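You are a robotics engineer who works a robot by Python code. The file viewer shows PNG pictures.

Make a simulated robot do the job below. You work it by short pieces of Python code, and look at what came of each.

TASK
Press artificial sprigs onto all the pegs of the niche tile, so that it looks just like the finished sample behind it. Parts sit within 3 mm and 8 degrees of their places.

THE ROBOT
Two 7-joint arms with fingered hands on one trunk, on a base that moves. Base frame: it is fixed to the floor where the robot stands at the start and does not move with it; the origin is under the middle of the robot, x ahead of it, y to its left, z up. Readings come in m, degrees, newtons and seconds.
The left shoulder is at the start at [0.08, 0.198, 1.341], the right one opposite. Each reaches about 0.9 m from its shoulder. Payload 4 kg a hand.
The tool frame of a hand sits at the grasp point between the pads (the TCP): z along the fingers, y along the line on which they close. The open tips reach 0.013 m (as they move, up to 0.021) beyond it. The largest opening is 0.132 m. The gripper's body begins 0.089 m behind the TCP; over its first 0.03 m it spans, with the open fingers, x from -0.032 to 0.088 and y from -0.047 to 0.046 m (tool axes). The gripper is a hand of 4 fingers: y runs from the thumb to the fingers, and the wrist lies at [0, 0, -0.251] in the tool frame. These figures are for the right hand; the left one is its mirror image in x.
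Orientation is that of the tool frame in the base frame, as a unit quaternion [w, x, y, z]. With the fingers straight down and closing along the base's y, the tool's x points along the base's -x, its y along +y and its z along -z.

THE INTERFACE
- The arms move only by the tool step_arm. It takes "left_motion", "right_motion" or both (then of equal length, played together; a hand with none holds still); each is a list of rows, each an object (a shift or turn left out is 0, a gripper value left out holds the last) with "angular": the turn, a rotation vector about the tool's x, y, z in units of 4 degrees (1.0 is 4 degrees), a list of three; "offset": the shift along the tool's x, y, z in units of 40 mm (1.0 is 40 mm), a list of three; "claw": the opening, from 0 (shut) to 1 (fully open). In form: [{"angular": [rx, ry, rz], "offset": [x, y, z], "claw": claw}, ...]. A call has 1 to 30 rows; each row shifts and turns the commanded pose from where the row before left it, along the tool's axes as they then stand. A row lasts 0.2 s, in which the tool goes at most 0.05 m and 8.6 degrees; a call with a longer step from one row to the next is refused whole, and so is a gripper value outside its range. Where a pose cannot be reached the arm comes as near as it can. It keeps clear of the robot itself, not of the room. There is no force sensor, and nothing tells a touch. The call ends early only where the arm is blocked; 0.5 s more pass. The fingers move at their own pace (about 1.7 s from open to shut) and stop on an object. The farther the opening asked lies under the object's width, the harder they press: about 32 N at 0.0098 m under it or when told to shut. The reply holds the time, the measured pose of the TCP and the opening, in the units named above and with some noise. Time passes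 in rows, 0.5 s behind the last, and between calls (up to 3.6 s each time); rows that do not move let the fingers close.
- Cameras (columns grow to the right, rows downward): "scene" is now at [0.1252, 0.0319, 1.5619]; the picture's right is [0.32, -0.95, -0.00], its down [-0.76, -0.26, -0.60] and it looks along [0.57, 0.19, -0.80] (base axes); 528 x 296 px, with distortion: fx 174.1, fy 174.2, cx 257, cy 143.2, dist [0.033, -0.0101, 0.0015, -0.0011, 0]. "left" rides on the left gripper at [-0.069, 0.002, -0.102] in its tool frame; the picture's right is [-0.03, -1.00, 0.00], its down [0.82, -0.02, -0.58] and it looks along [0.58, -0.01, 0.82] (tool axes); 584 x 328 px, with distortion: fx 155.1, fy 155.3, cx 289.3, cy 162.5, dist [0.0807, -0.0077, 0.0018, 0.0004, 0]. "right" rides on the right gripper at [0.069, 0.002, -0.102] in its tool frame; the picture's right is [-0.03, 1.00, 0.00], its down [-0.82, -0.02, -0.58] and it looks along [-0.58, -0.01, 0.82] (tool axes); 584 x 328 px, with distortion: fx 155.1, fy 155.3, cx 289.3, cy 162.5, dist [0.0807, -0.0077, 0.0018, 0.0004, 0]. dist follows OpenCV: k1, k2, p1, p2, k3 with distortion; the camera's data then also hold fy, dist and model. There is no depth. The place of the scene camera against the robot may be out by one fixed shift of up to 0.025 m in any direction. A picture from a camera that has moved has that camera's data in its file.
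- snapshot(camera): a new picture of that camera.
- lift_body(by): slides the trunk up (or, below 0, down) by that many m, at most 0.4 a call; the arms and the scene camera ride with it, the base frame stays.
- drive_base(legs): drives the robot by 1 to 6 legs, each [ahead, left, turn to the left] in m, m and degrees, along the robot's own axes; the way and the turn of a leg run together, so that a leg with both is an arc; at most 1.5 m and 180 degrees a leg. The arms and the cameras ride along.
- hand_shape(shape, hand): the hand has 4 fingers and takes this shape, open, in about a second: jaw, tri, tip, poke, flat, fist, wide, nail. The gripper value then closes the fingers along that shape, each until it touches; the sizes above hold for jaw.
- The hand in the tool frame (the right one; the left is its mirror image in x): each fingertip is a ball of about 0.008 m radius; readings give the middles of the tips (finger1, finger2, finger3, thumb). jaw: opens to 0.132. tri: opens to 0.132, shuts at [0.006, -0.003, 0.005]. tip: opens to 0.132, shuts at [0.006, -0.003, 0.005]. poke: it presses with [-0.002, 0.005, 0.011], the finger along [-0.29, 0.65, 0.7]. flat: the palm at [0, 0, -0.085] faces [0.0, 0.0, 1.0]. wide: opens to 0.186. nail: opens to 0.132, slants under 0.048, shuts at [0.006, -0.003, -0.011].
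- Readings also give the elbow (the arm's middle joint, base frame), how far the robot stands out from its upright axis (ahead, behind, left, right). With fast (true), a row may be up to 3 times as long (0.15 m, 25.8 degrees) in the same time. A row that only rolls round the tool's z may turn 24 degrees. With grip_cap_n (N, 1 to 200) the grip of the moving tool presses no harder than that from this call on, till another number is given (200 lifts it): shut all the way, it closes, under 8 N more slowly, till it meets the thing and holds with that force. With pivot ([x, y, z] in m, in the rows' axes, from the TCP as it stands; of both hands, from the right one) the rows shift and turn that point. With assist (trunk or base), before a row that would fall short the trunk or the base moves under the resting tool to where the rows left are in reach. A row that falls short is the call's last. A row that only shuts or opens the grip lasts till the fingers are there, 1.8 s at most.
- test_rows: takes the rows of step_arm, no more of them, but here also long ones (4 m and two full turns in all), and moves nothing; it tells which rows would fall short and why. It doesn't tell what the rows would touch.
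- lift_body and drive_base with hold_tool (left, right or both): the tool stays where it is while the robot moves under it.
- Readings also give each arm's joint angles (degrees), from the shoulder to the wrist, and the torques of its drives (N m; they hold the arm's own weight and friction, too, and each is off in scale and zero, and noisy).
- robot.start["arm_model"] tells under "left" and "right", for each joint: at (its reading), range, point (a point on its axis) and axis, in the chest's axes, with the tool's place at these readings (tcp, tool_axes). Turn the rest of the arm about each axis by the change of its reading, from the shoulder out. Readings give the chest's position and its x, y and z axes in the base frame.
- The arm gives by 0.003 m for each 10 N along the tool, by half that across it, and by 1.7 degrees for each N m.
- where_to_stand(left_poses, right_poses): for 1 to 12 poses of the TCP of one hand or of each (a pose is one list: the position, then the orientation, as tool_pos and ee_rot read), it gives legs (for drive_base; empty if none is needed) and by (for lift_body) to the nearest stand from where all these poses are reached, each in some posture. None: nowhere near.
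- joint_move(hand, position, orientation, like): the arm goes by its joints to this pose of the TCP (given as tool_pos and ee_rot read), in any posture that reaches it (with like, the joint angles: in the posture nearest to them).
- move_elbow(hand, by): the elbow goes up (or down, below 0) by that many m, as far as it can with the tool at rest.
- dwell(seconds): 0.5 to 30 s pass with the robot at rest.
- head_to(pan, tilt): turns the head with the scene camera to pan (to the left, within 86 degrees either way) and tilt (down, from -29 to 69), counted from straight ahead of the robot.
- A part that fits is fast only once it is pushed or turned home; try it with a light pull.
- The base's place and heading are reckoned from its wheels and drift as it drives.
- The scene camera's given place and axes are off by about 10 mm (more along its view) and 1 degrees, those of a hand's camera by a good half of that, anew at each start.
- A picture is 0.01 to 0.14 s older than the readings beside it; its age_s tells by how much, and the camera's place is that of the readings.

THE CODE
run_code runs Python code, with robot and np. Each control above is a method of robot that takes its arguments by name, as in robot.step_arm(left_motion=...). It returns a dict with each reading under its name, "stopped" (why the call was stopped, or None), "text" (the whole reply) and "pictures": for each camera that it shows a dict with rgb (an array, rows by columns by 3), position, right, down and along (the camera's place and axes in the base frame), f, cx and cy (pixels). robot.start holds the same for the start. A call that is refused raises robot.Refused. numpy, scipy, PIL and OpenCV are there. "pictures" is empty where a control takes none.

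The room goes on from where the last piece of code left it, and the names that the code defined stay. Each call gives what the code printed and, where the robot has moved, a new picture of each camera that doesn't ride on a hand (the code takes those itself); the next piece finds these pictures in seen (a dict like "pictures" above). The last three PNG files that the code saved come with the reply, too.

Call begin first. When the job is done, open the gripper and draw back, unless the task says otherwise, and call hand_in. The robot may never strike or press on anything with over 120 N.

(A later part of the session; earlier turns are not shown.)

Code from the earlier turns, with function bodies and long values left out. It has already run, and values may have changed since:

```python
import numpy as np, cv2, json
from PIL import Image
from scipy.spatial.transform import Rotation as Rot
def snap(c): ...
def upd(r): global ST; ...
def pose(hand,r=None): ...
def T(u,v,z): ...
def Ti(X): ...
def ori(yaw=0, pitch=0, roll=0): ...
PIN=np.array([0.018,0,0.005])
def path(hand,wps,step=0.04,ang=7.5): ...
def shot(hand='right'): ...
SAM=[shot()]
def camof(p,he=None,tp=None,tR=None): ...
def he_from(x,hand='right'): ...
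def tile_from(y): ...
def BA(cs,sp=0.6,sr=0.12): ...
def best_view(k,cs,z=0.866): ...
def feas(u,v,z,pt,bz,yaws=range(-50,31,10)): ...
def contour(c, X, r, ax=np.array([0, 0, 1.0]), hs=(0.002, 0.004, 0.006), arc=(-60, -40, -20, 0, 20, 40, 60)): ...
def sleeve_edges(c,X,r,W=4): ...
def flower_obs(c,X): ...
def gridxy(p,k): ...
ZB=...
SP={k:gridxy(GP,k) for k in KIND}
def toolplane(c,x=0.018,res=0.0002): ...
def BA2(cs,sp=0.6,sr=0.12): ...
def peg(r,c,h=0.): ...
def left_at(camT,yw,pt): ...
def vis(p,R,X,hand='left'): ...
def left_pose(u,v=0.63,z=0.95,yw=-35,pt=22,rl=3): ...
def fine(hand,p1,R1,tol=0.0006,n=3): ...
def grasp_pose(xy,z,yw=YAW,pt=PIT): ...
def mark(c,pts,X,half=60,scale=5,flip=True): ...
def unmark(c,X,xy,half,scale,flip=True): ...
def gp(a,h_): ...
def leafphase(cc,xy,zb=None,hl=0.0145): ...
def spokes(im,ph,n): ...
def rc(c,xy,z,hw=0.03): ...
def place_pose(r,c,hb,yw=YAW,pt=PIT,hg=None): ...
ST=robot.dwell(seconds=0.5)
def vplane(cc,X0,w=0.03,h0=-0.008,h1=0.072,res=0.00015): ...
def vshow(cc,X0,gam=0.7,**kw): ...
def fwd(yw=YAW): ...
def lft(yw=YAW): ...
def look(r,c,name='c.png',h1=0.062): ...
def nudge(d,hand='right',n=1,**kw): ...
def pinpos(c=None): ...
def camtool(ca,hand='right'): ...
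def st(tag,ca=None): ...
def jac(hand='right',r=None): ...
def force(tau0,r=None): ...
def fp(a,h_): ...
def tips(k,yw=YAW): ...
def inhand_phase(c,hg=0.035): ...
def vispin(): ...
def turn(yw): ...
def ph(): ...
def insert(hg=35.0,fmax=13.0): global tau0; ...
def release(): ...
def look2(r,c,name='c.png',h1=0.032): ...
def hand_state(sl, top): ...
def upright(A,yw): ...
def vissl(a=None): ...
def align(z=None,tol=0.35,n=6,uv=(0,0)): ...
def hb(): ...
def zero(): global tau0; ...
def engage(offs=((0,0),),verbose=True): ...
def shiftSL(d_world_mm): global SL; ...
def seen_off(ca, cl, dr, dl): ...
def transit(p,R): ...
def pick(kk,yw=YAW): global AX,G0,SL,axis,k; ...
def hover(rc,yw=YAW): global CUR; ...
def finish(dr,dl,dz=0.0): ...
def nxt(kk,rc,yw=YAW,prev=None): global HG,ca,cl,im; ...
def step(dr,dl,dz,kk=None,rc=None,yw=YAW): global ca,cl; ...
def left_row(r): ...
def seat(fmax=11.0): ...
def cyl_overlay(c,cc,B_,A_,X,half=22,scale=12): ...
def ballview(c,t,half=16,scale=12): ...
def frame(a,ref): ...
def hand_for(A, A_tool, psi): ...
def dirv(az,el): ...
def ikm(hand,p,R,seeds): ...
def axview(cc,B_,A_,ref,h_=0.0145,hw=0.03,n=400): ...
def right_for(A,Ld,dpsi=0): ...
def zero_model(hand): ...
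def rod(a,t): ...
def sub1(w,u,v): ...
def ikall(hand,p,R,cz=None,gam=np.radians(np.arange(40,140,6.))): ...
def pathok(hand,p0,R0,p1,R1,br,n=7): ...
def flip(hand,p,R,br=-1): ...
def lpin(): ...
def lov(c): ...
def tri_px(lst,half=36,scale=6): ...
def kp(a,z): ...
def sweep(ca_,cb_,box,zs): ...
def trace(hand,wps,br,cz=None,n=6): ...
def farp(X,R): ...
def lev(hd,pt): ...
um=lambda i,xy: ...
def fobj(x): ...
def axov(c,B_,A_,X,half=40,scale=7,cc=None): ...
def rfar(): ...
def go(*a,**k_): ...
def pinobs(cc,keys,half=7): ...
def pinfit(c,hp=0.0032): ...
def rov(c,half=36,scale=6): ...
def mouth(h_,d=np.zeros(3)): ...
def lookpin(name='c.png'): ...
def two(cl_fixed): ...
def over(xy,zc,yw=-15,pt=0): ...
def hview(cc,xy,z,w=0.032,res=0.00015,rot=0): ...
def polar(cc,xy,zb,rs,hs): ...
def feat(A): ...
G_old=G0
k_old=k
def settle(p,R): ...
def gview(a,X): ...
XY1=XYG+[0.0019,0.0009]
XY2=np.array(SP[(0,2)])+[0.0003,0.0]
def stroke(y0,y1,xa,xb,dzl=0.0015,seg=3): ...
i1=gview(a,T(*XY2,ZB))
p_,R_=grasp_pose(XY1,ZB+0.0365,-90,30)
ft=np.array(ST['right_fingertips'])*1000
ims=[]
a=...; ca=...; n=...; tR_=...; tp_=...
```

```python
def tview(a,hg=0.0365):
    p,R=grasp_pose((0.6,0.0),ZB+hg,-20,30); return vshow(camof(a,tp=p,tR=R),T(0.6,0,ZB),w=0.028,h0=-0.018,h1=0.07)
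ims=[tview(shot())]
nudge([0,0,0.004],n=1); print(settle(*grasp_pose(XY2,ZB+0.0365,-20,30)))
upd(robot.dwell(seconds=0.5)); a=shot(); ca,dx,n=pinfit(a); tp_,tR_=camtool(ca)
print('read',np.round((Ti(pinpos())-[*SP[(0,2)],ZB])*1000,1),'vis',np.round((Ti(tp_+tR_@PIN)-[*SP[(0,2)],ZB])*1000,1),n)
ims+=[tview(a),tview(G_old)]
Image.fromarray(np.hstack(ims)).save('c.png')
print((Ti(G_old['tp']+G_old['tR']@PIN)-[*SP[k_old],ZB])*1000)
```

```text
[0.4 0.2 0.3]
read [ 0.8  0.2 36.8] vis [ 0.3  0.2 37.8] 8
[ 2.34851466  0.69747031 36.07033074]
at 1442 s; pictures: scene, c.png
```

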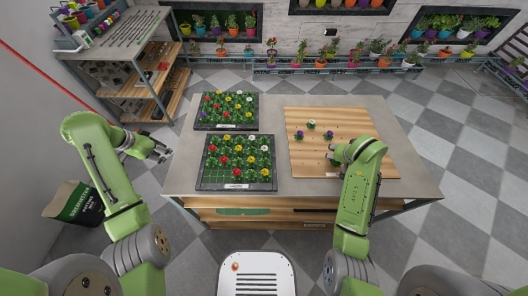

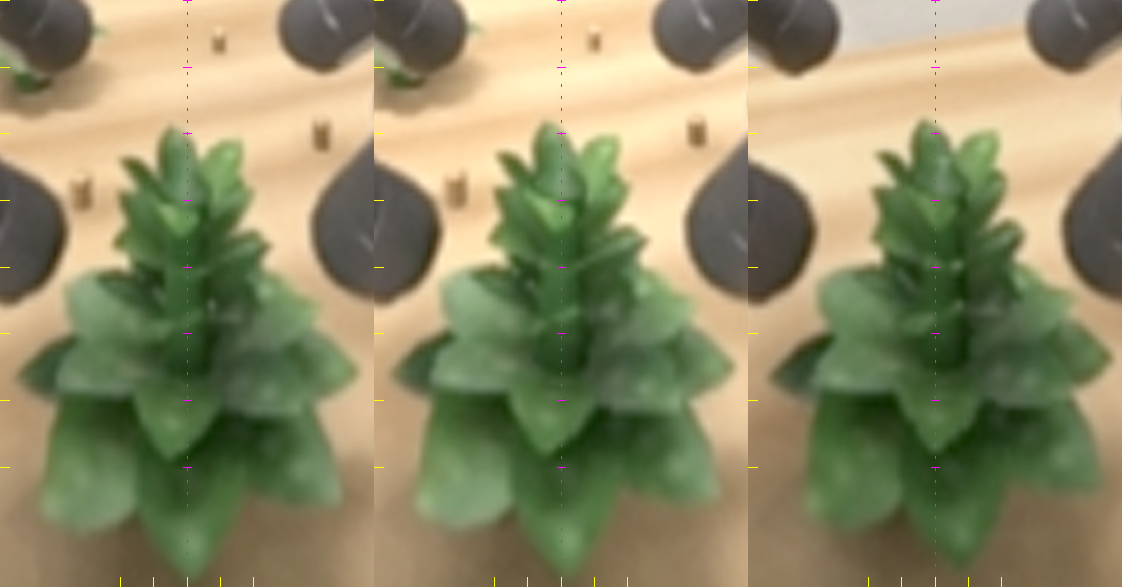

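```python
HG=0.0365; k=(0,2); axis=[T(*(np.array(SP[k])+[-0.0004,0]),ZB+h_) for h_ in(0,0.012,0.026,0.045)]
nudge(-0.0009*fwd(-20)+[0,0,-0.0006]); upd(robot.dwell(seconds=0.5))
a=shot(); ca,dx,n=pinfit(a); tp_,tR_=camtool(ca)
print('read',np.round((Ti(pinpos())-[*SP[(0,2)],ZB])*1000,1),'vis',np.round((Ti(tp_+tR_@PIN)-[*SP[(0,2)],ZB])*1000,1),n)
Image.fromarray(np.hstack([tview(a),tview(G_old)])).save('c.png')
```

```text
read [-1.3  0.2 35.9] vis [-0.9  0.3 37.1] 7
at 1443 s; pictures: scene, c.png
```

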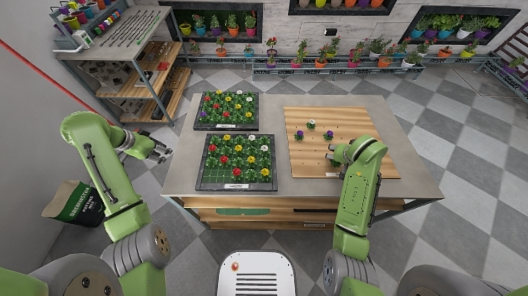

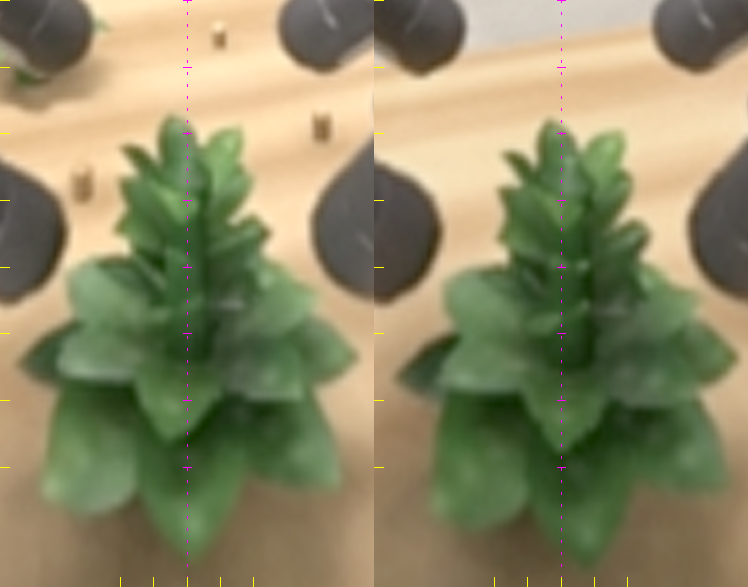

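```python
G0=shot()
upd(robot.step_arm(right_motion=[{'claw':0.2}])); upd(robot.step_arm(right_motion=[{'claw':0.15},{},{'claw':0.10},{},{}],grip_cap_n=10))
print(tips(k,-20))
pp,RR=pose('right'); SL=RR.T@(axis[0]-pp); AX=RR.T@np.array([0,0,1.]); print(np.round((SL-PIN)*1000,1))
ims=[tview(shot())]
nudge([0,0,0.003],n=2); ims.append(tview(shot()))
upd(robot.dwell(seconds=10)); ims.append(tview(shot())); print(np.round(np.array(ST['right_fingertips'])[[0,3]]*1000,1).tolist())
Image.fromarray(np.hstack(ims)).save('c.png')
```

```text
([[-2.1, 15.5, 37.1], [-1.6, -15.7, 36.5]], [5.6, -6.2])
[17.1  0.  31.6]
[[18.1, 15.7, 3.6], [18.0, -16.3, 5.0]]
at 1456 s; pictures: scene, c.png
```

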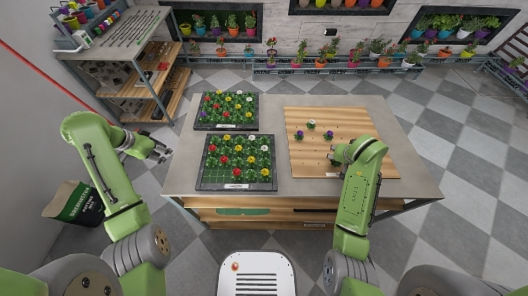

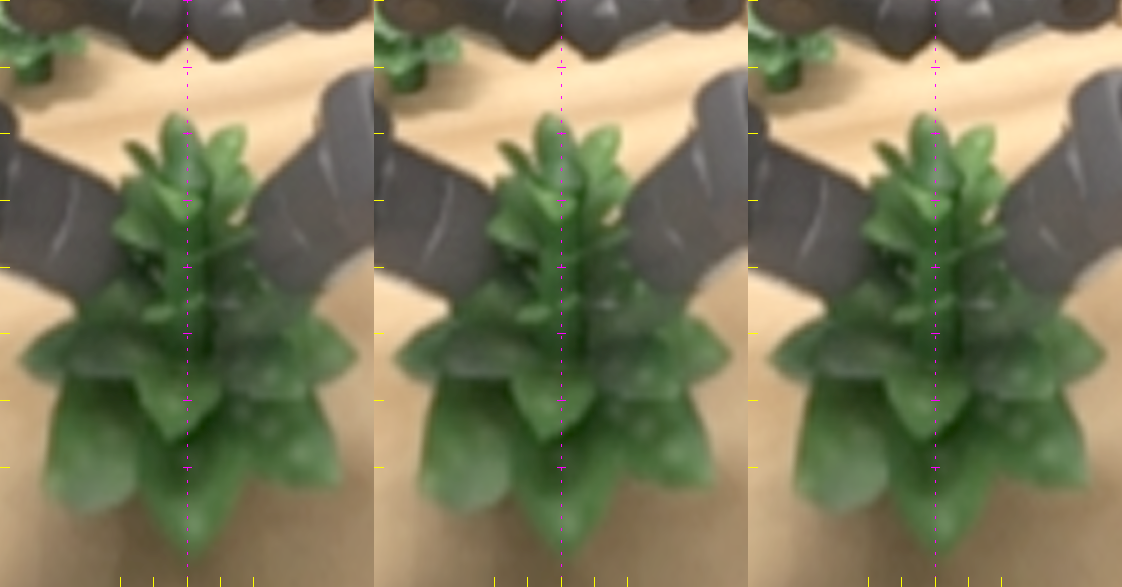

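```python
p_,R_=left_pose(0.588-0.11); go('left',[(p_+[0,0,0.05],R_)],step=0.02); left_row(0)
nudge([0,0,0.013],n=4); ims=[tview(shot())]
nudge([0,0,0.056],n=5); ims.append(tview(shot()))
CUR=(0,1); Rp=upright(AX,-19)
go('right',[(peg(*CUR,0.072)-Rp@SL,Rp)],step=0.018); ims.append(tview(shot()))
print(np.round(np.array(ST['right_fingertips'])[[0,3]]*1000,1).tolist())
Image.fromarray(np.hstack(ims)).save('c.png')
```

```text
[0.569 0.578 0.884]
[[17.9, 15.7, 4.6], [18.3, -16.4, 5.1]]
at 1468 s; pictures: scene, c.png
```

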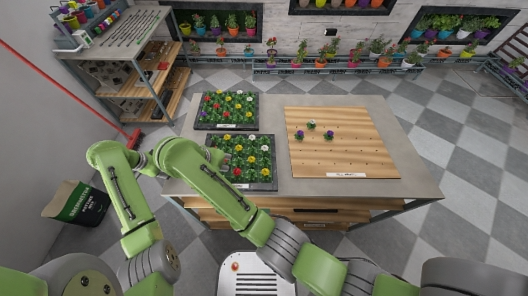

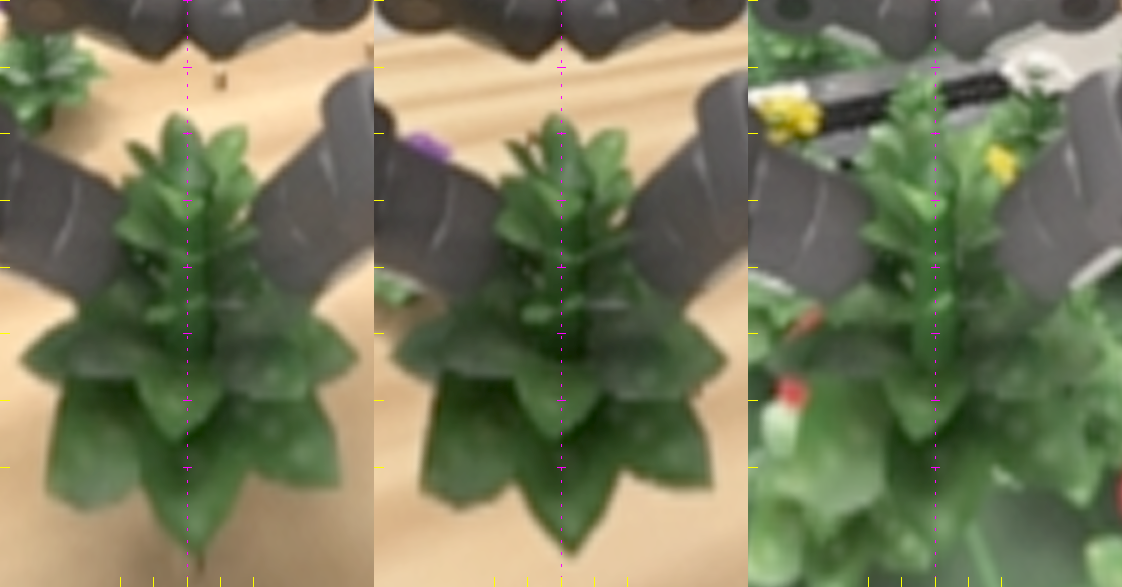

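```python
im,ca,cl=hover((0,1),-19)
Image.fromarray(im).save('hover.png')
```

```text
hover (0, 1) (array([-0.1,  0.2, 13.9]), 60, 2)
at 1473 s; pictures: scene, hover.png
```

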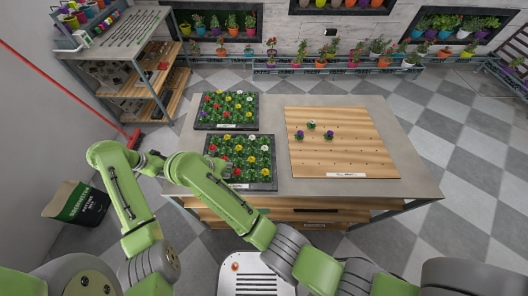

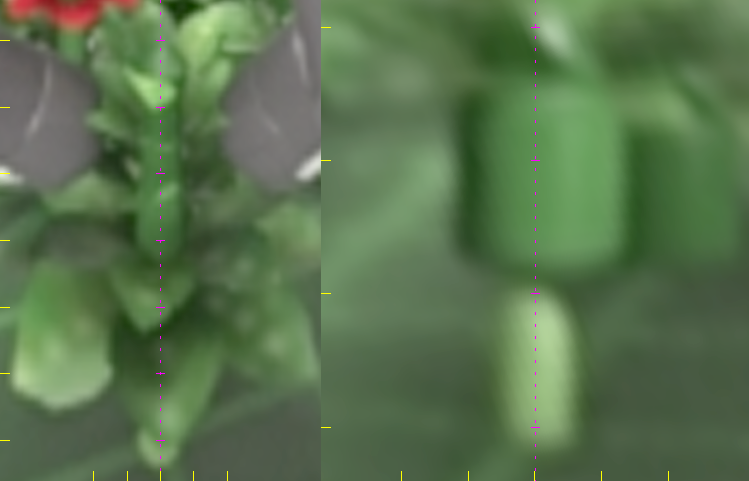

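```python
ok,out=finish(0.4,0.4,-0.3)
print(ok)
Image.fromarray(out if ok else out[0]).save('c.png')
```

```text
in-hand fix [-0.13 -0.58]
try [0. 0.] (array([-0.3, -0.2, 11.9]), 56, 5)
down [(4.0, 0.2), (0.7, 0.8), (0.2, 0.5), (-0.2, 6.5), (-0.5, 6.6), (-1.1, 12.1)] F [ 1.3 -3.3 12.1] vis [ 0.3  0.9 -1.4]
pull [(-0.5, -0.0), (-0.5, 1.0), (-0.4, -0.4), (-0.0, -1.0), (0.4, -3.4)] FAST
repress [ 3.9 -1.2  8.4] rest [ 2.6 -1.1  3.5] -0.3
True
at 1494 s; pictures: scene, c.png
```

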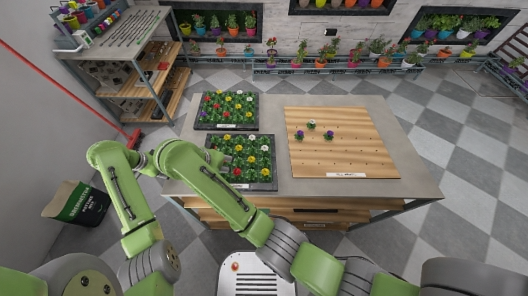

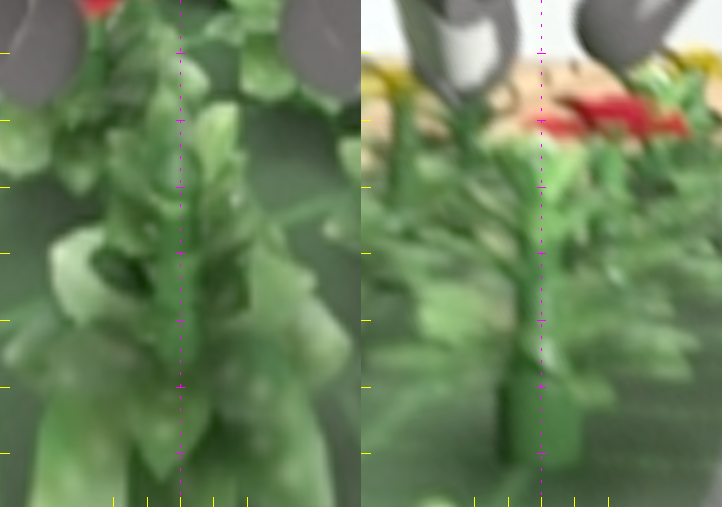

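```python
HG=0.0335
print(Ti(pinpos()))
pick((2,0),-20)
ims=[tview(G0,HG),tview(shot(),HG)]
upd(robot.dwell(seconds=3)); ims.append(tview(shot(),HG))
Image.fromarray(np.hstack(ims)).save('c.png')
```

```text
[0.54144546 0.36250137 0.96523939]
pick (2, 0) P err [-0.6 -0.4 -0. ] ([[-0.3, 20.2, 32.6], [0.1, -15.6, 34.5]], [5.9, -5.8])
phase [-13.3   1.8] [[17.8, 17.1, 4.9], [18.8, -16.2, 5.6]]
at 1510 s; pictures: scene, c.png
```

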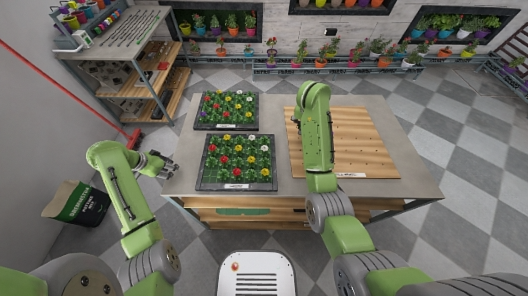

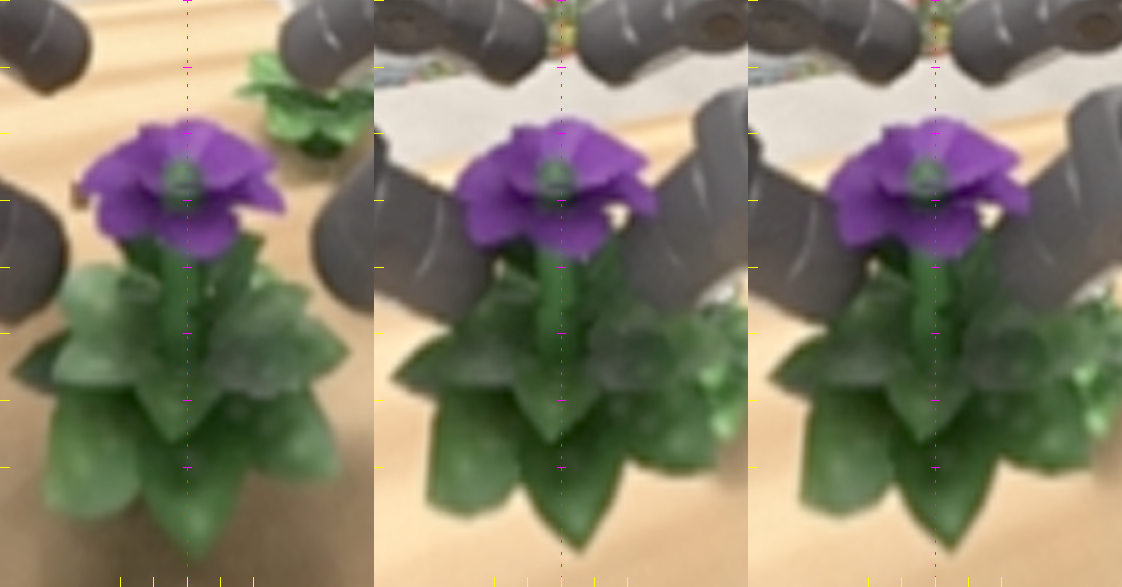

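```python
CUR=(0,0); Rp=upright(AX,-21)
go('right',[(peg(*CUR,0.075)-Rp@SL,Rp)],step=0.018)
print(np.round(np.array(ST['right_fingertips'])[[0,3]]*1000,1).tolist())
im,ca,cl=hover((0,0),-21)
Image.fromarray(im).save('hover.png')
```

```text
[[18.0, 18.4, 5.3], [17.8, -16.1, 5.1]]
hover (0, 0) (array([-0.2, -0.4, 13.6]), 40, 2)
at 1521 s; pictures: scene, hover.png
```

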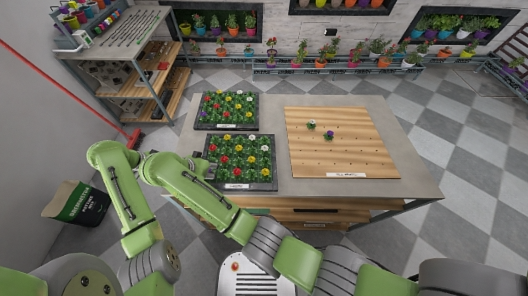

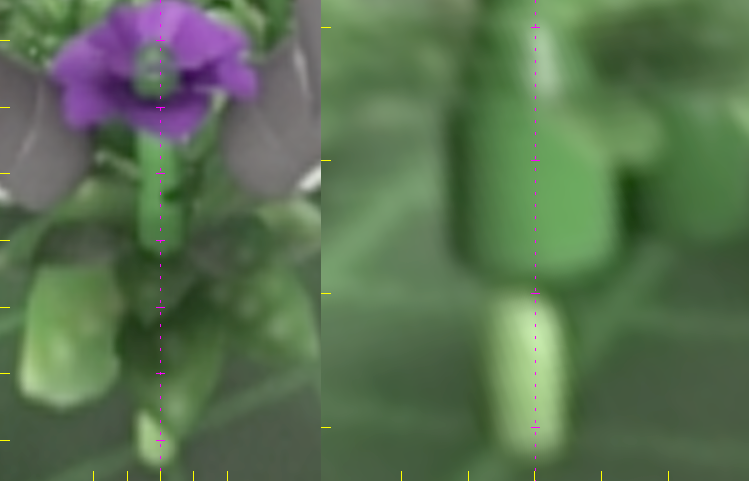

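```python
seen_off(ca,cl,1.3,0.9); shiftSL([0,0,-0.3]); print(align(13.2,tol=0.4,n=4))
im,ca,cl=look2(*CUR,None); Image.fromarray(im).save('hover.png')
```

```text
in-hand fix [-0.47 -0.71]
(array([ 0.5,  0.2, 12. ]), 39, 3)
at 1524 s; pictures: scene, hover.png
```

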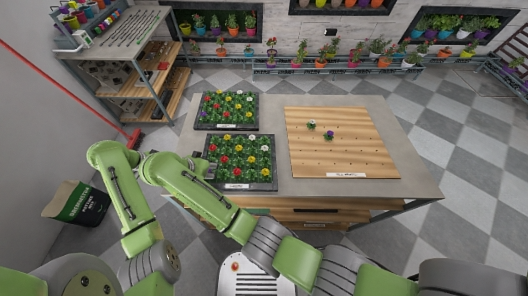

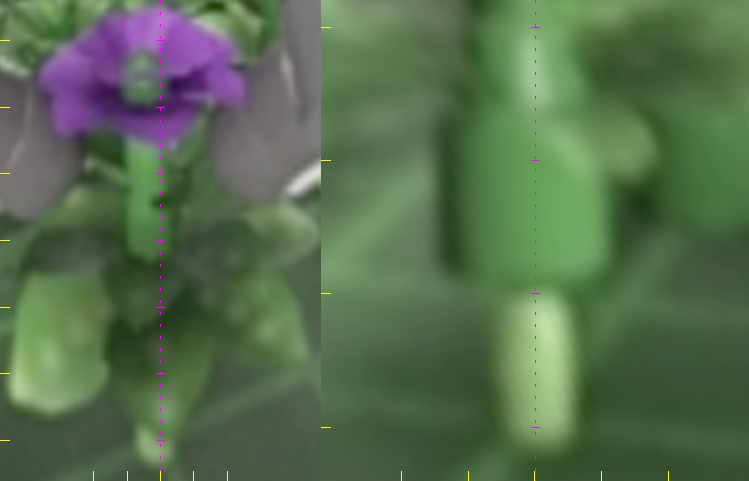

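```python
ok,out=finish(-0.15,-0.6,0.0)
print(ok)
Image.fromarray(out if ok else out[0]).save('c.png')
```

```text
in-hand fix [-0.04 -0.27]
try [0. 0.] (array([ 0.3,  0. , 12.6]), 38, 2)
down [(3.0, -0.6), (1.5, -0.2), (0.7, 3.1), (0.3, 4.4), (0.3, 9.2), (0.3, 11.4)] F [-1.6 -4.2 11.4] vis [0.3 0.7 0. ]
pull [(-0.2, 1.5), (0.2, -0.7), (0.3, 0.3), (0.5, -2.5)] FAST
repress [-0.2 -2.2  8. ] rest [ 0.1 -1.1  3. ] 0.7
True
at 1542 s; pictures: scene, c.png
```

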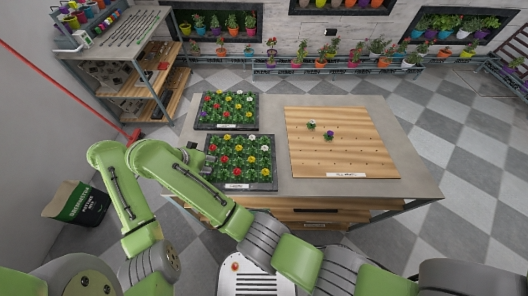

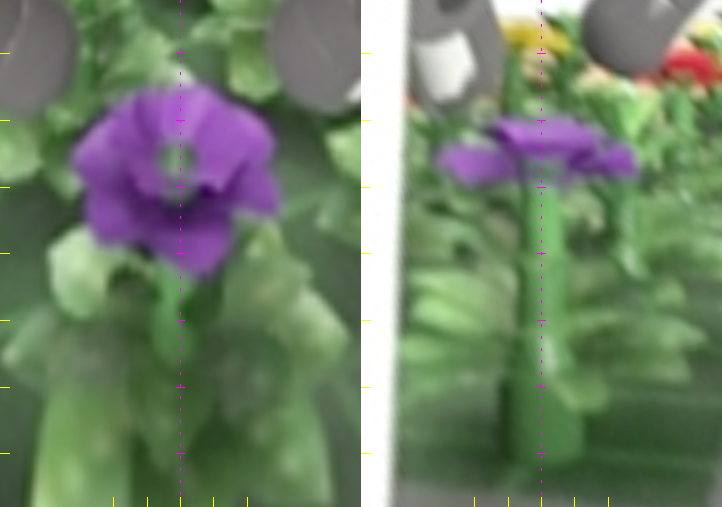

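```python
p_,R_=pose('left'); go('left',[(p_+[0,0,0.06],R_),(T(0.60,0.66,1.0),R_)],step=0.025)
print([np.round(Ti(c_['tp']),3) for c_ in SAM])
def avgshot(hand='right',n=3):
    upd(robot.dwell(seconds=0.5)); a=shot(hand); a['rgb']=np.mean([a['rgb']]+[snap(hand)['rgb'] for i in range(n-1)],0).astype(np.uint8); return a
pO,RO_=over((0.585,0.306),1.10,yw=-5,pt=0)
wp=[(pose('right')[0]+[0,0,0.03],pose('right')[1]),(pO,RO_)]
go('right',wp,step=0.03); F1=avgshot()
Image.fromarray(cv2.resize(F1['rgb'][::-1,::-1],None,fx=2.5,fy=2.5,interpolation=cv2.INTER_CUBIC)).save('c.png')
```

```text
left at [0.6033 0.6567 1.0007] err mm [ 3.9 -2.5  0.7] deg [0. 0. 0.] []
[array([0.82 , 0.362, 0.991]), array([0.801, 0.33 , 0.999])]
at 1547 s; pictures: scene, c.png
```

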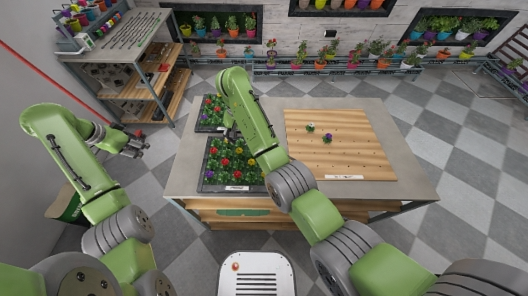

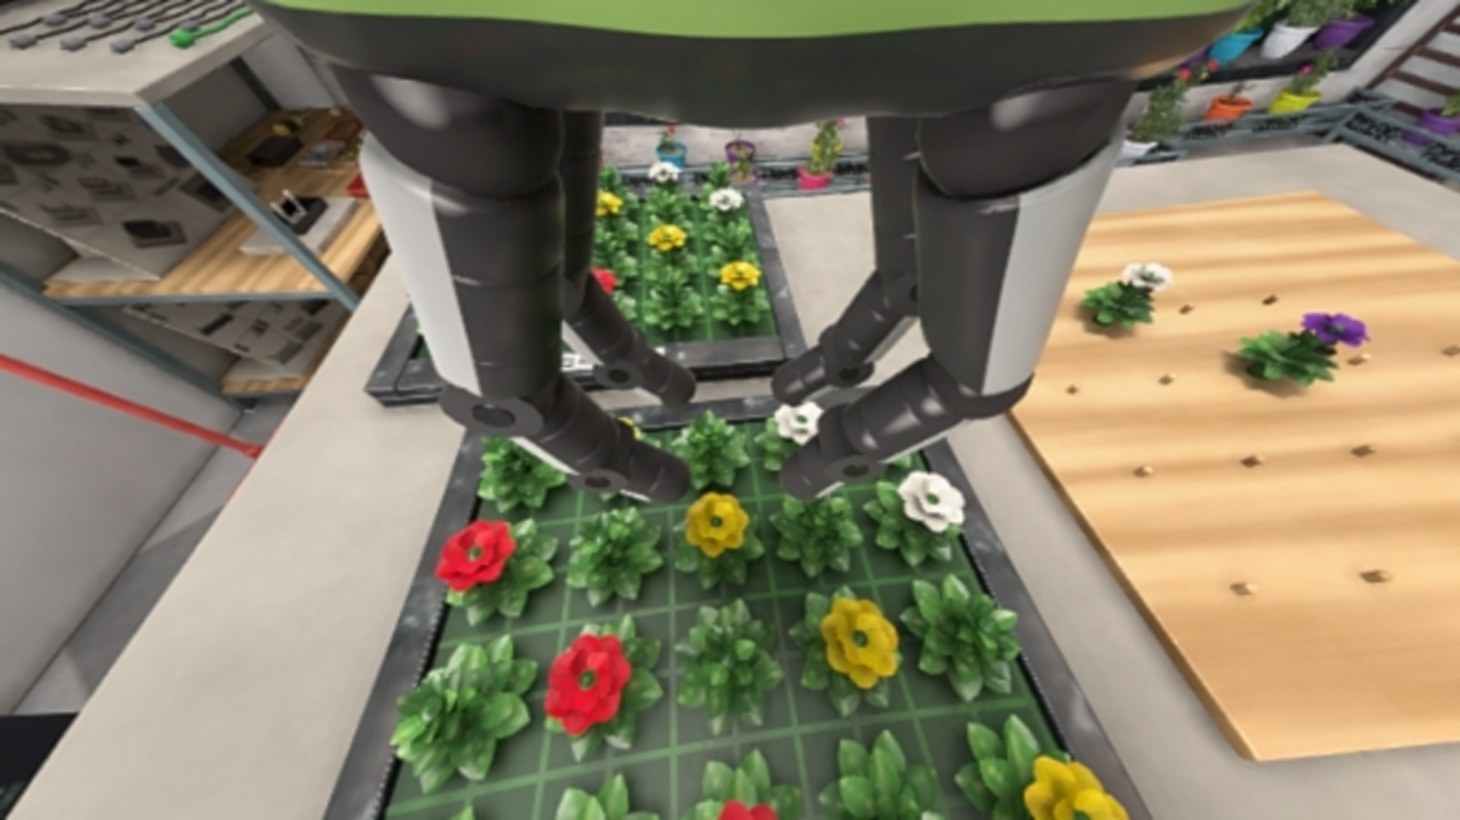

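```python
upd(robot.step_arm(right_motion=[{'claw':1.0}],grip_cap_n=200))
FV=[]
for (u_,v_,z_,yw_,pt_) in [(0.60,0.306,1.12,0,-15),(0.66,0.306,1.12,0,-10)]:
    pO,RO_=over((u_,v_),z_,yw=yw_,pt=pt_)
    t=robot.test_rows(right_motion=path('right',[(pO,RO_)]))['text'].split('\n')[0]; print(t[:120])
    if t.startswith('every'):
        go('right',[(pO,RO_)],step=0.03); FV.append(avgshot())
def tv(c_,ctr,z,w=0.16,res=0.0004):
    im=hview(camof(c_),ctr,z,w=w,res=res).copy(); return im
ctr=Ti(peg(1.5,2))[:2]; ims=[]
for c_ in FV:
    im=tv(c_,ctr,0.865+0.046)
    for r_ in range(4):
        for c__ in range(5):
            d_=Ti(peg(r_,c__))[:2]-ctr; cv2.circle(im,(int(round((0.16-d_[1])/0.0004)),int(round((0.16-d_[0])/0.0004))),8,(0,255,255),1)
    ims.append(im)
Image.fromarray(np.hstack(ims)).save('c.png')
```

```text
every row is in reach
every row is in reach
at 1552 s; pictures: scene, c.png
```

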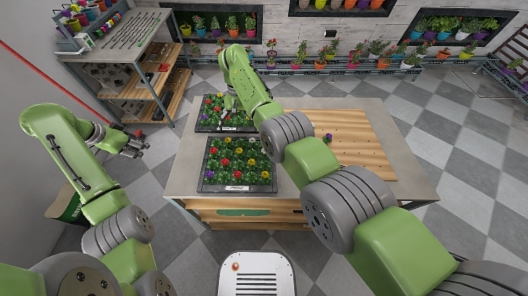

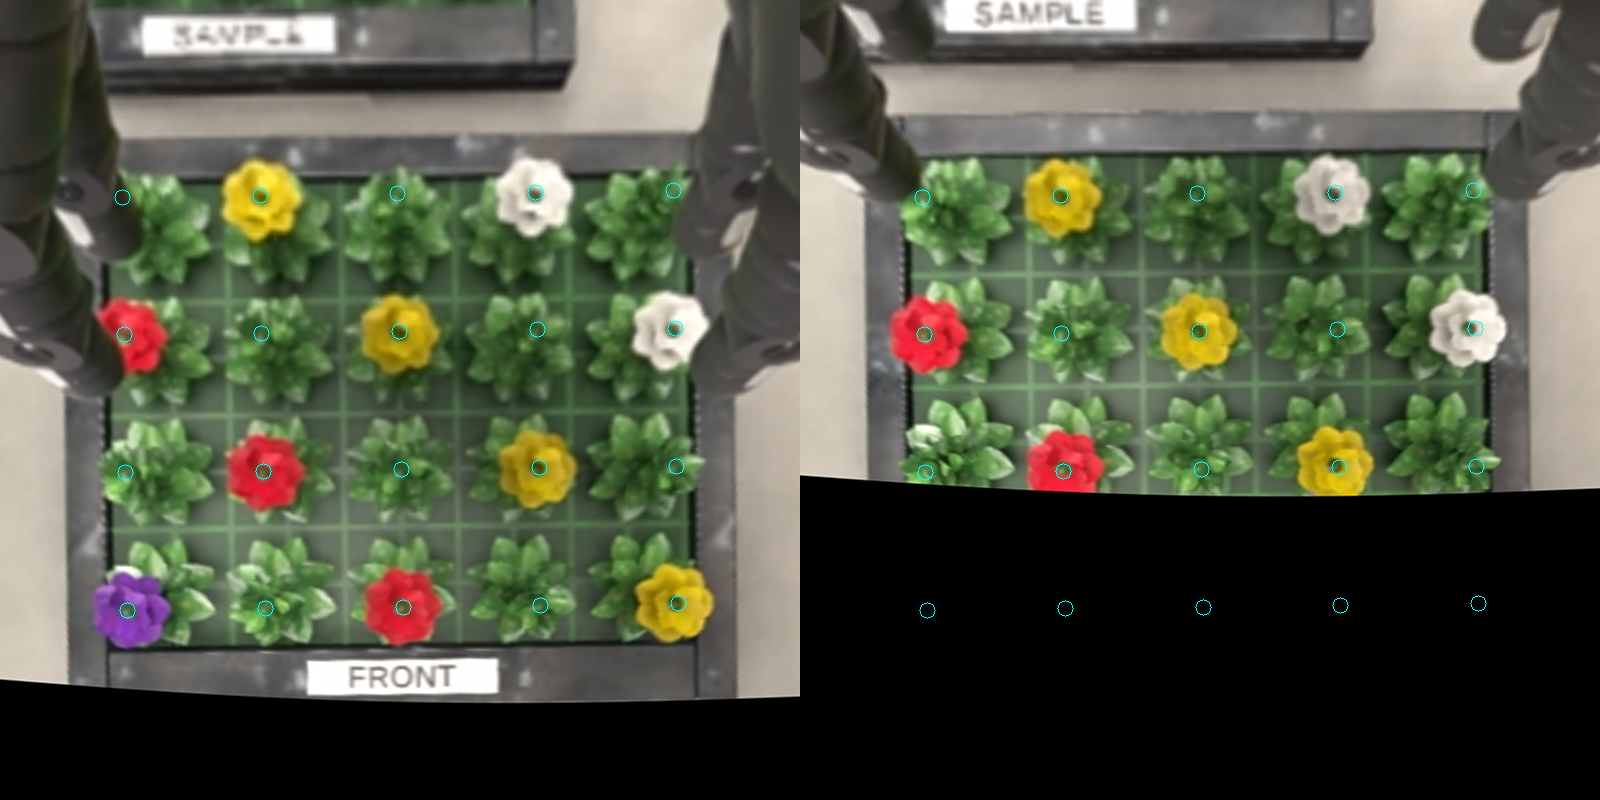

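```python
SV=None
for (u_,v_,z_,yw_,pt_) in [(0.80,0.36,1.12,10,5),(0.77,0.35,1.12,10,5),(0.74,0.34,1.12,10,10),(0.70,0.33,1.11,10,15)]:
    pO,RO_=over((u_,v_),z_,yw=yw_,pt=pt_)
    t=robot.test_rows(right_motion=path('right',[(pO,RO_)]))['text'].split('\n')[0]; print(u_,np.round(Ti(pO),3),t[:120])
    if t.startswith('every'):
        go('right',[(pO,RO_)],step=0.03); SV=avgshot(); break
i1=hview(camof(FV[0]),ctr,0.911,w=0.16,res=0.0004); i2=hview(camof(SV),ctr+[0.295,0.06],0.911,w=0.16,res=0.0004)
Image.fromarray(np.hstack([i1,i2])).save('c.png')
```

```text
0.8 [0.881 0.373 1.02 ] right hand would fall short: row 1, 2, 3, 4, 5 (row 1: the arm is stretched; short by 0.022 m and 2.0 degrees; no clear 
0.77 [0.851 0.363 1.02 ] right hand would fall short: row 1, 2, 3, 4 (row 1: the arm is stretched; short by 0.02 m and 2.0 degrees; no clear post
0.74 [0.829 0.354 1.028] right hand would fall short: row 2, 3, 4 (row 2: the arm is stretched; short by 0.031 m and 5.0 degrees; no clear postur
0.7 [0.797 0.346 1.026] every row is in reach
at 1555 s; pictures: scene, c.png
```

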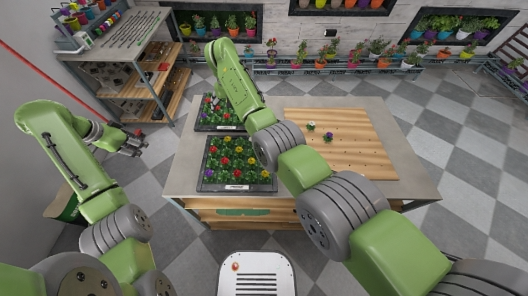

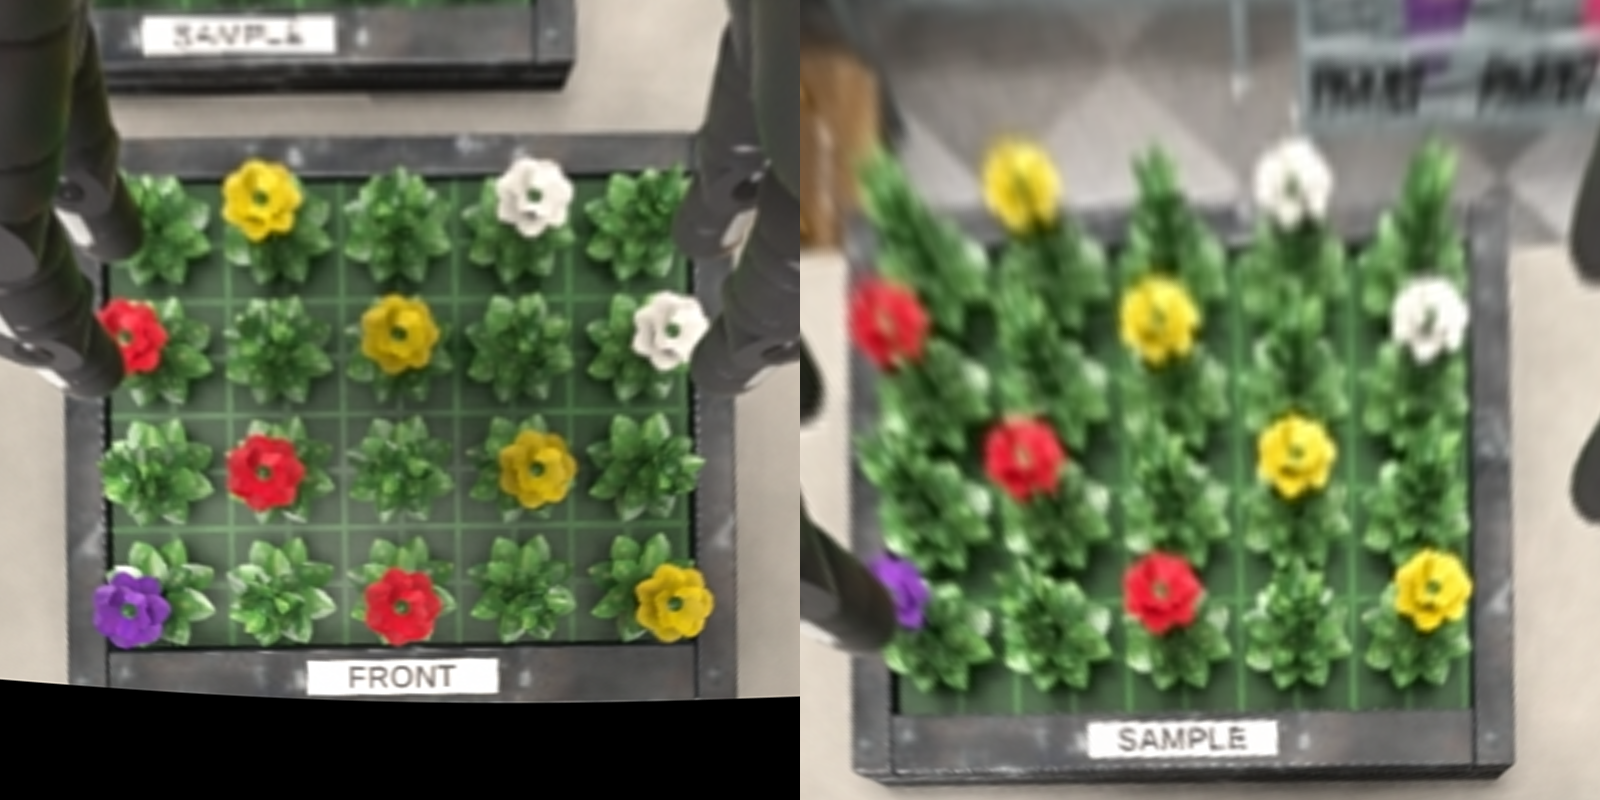

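```python
def phase8(cc,xy,zb=0.865):
    rs=np.arange(0.019,0.0245,0.0005); A=polar(cc,xy,zb,rs,np.full(len(rs),0.0145))
    f_=((A[...,1]-A[...,2])/(A[...,1]+1)).mean(1); th=np.radians(np.arange(360))
    ok=(A[...,1]>A[...,0]+5).all(1)
    if ok.sum()<150: return None
    M=np.c_[np.ones(360),np.cos(th),np.sin(th),np.cos(8*th),np.sin(8*th)][ok]; co=np.linalg.lstsq(M,f_[ok],rcond=None)[0]
    return round(float(np.degrees(np.arctan2(co[4],co[3]))/8%45),1)
cams_=[camof(FV[0]),camof(FV[1]),camof(F1)]
rowsI=[]
for r_ in (3,2,1,0):
    line_=[];ims=[]
    for c__ in range(5):
        xy=Ti(peg(r_,c__))[:2]; cc=cams_[1] if r_>=2 else cams_[0]
        line_.append((phase8(cams_[0],xy),phase8(cams_[1],xy) if r_>=2 else None))
        im=hview(cc,xy,0.865+0.0145,w=0.03,res=0.00022).copy(); n_=im.shape[0]
        for j in range(8):
            a_=np.radians(29+45*j); cv2.circle(im,(int(n_/2-0.026*np.sin(a_)/0.00022),int(n_/2-0.026*np.cos(a_)/0.00022)),3,(255,0,255),-1)
        ims.append(im)
    print(r_,line_); rowsI.append(np.hstack(ims))
Image.fromarray(np.vstack(rowsI)).save('c.png')
```

```text
3 [(40.8, 36.8), (4.1, 33.6), (7.4, 4.9), (11.8, 9.1), (6.8, 6.1)]
2 [(39.4, 28.0), (42.2, 26.1), (12.2, 27.4), (4.9, 24.3), (4.0, 3.2)]
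1 [(26.6, None), (29.3, None), (27.2, None), (30.5, None), (32.1, None)]
0 [(19.5, None), (24.0, None), (25.5, None), (27.5, None), (30.6, None)]
at 1555 s; pictures: c.png
```

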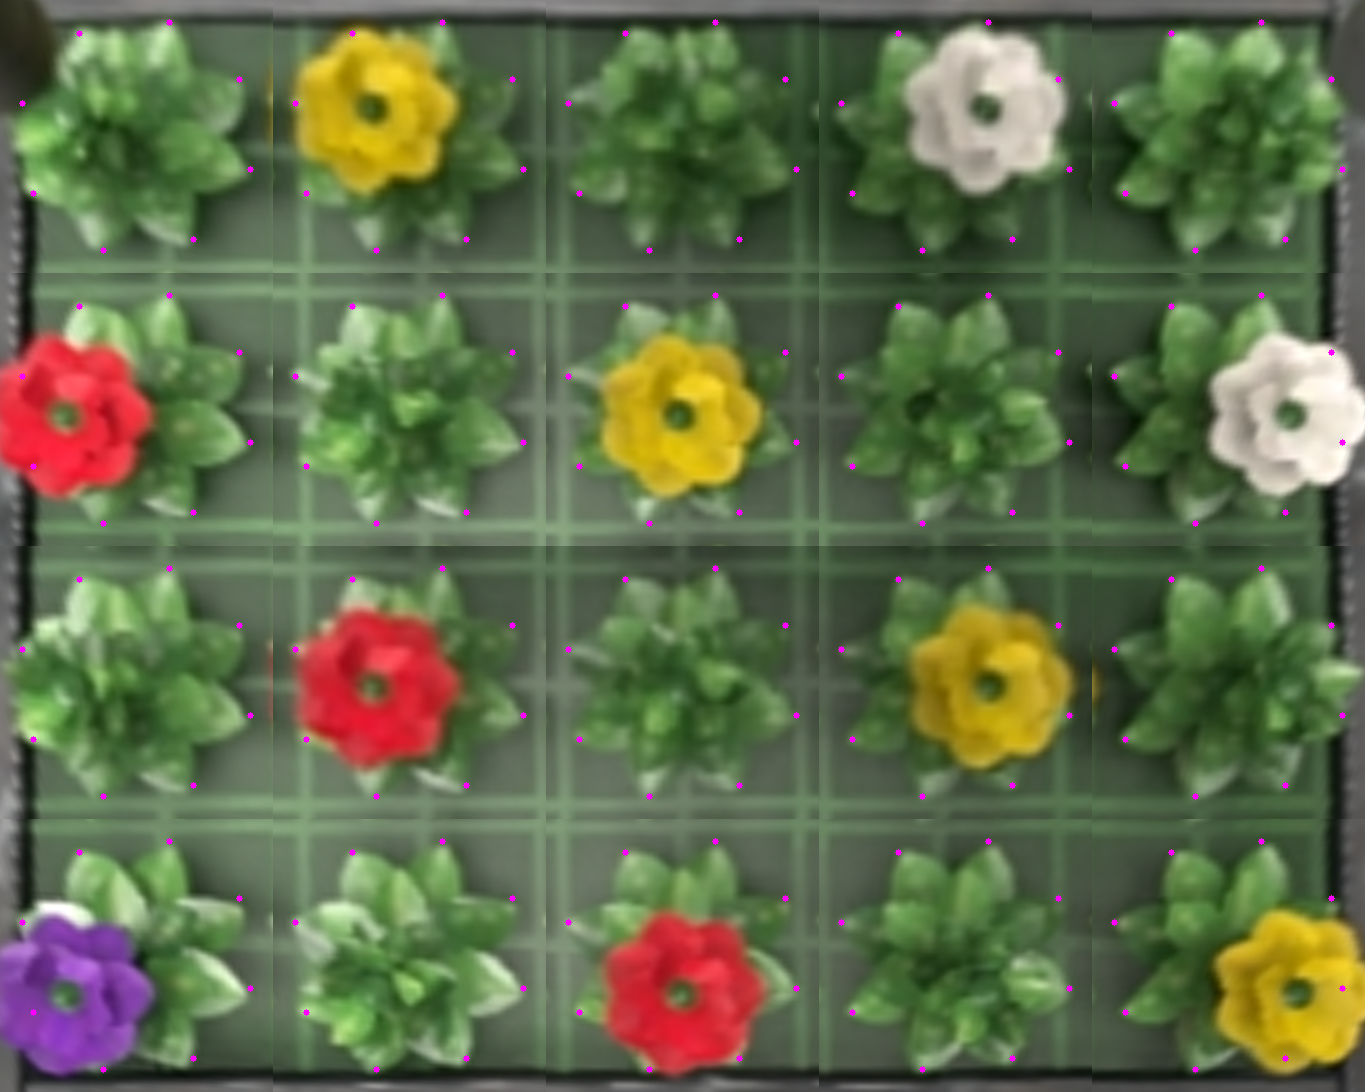

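```python
wp=[(T(0.66,0.25,1.04),ori(-10,20)),(T(0.58,0.02,1.05),ori(-20,30))]
go('right',wp,step=0.03); A_=avgshot()
upd(robot.step_arm(left_motion=[{'claw':0.8}])); L_=avgshot('left')
i1=np.hstack([vshow(camof(A_),T(*SP[kk],ZB),w=0.035,h0=-0.02,h1=0.07,res=0.0002) for kk in [(3,1),(2,2)]])
go('right',[(T(0.57,-0.25,1.08),ori(-25,30))],step=0.03)
S_=snap('scene')
i2=cv2.resize(S_['rgb'][80:205,175:415],None,fx=5,fy=5,interpolation=cv2.INTER_CUBIC)
Image.fromarray(i1).save('spares.png'); Image.fromarray(i2).save('c.png')
print(Ti(pose('right')[0]),Ti(pose('left')[0]),ST['right_gripper_width'],ST['left_gripper_width'])
```

```text
[ 0.56774049 -0.24898071  1.0788    ] [0.60189908 0.6557887  1.0012    ] 0.1317 0.1028
at 1565 s; pictures: scene, spares.png, c.png
```

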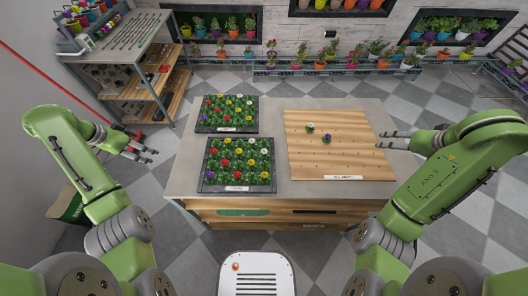

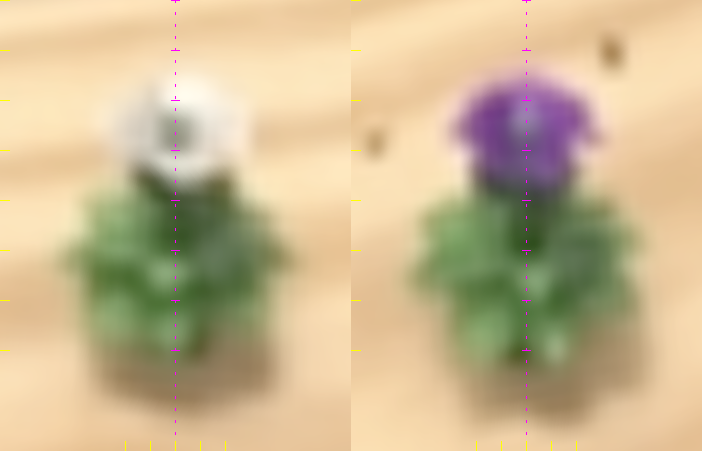

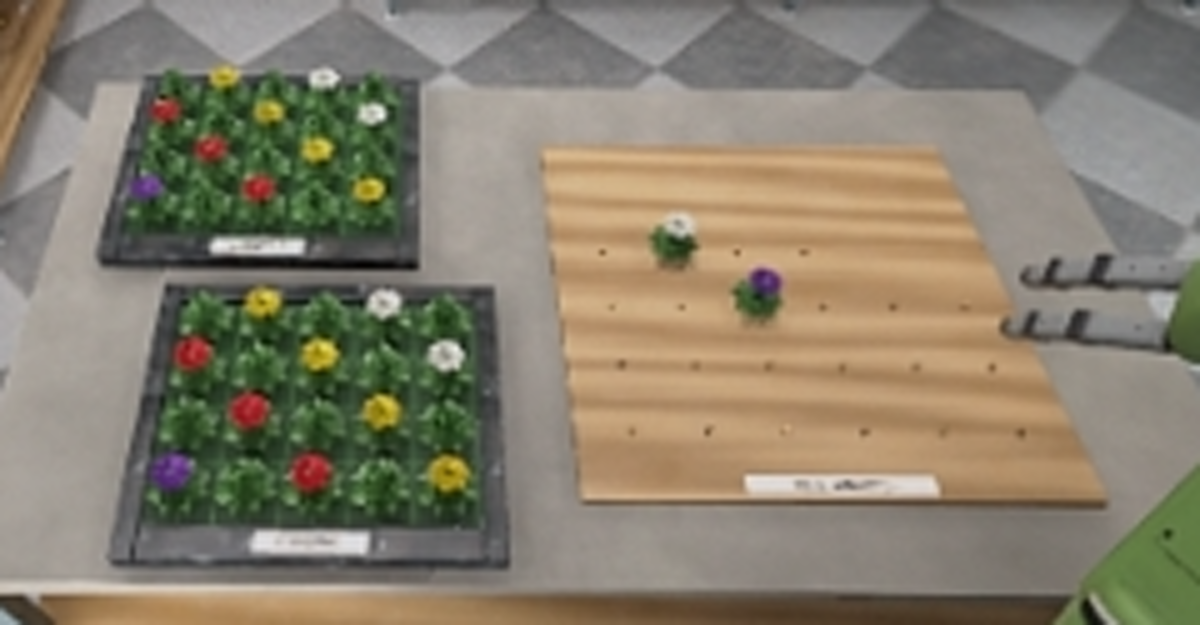

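Request:
hand_in()

```text
Handed in.
```

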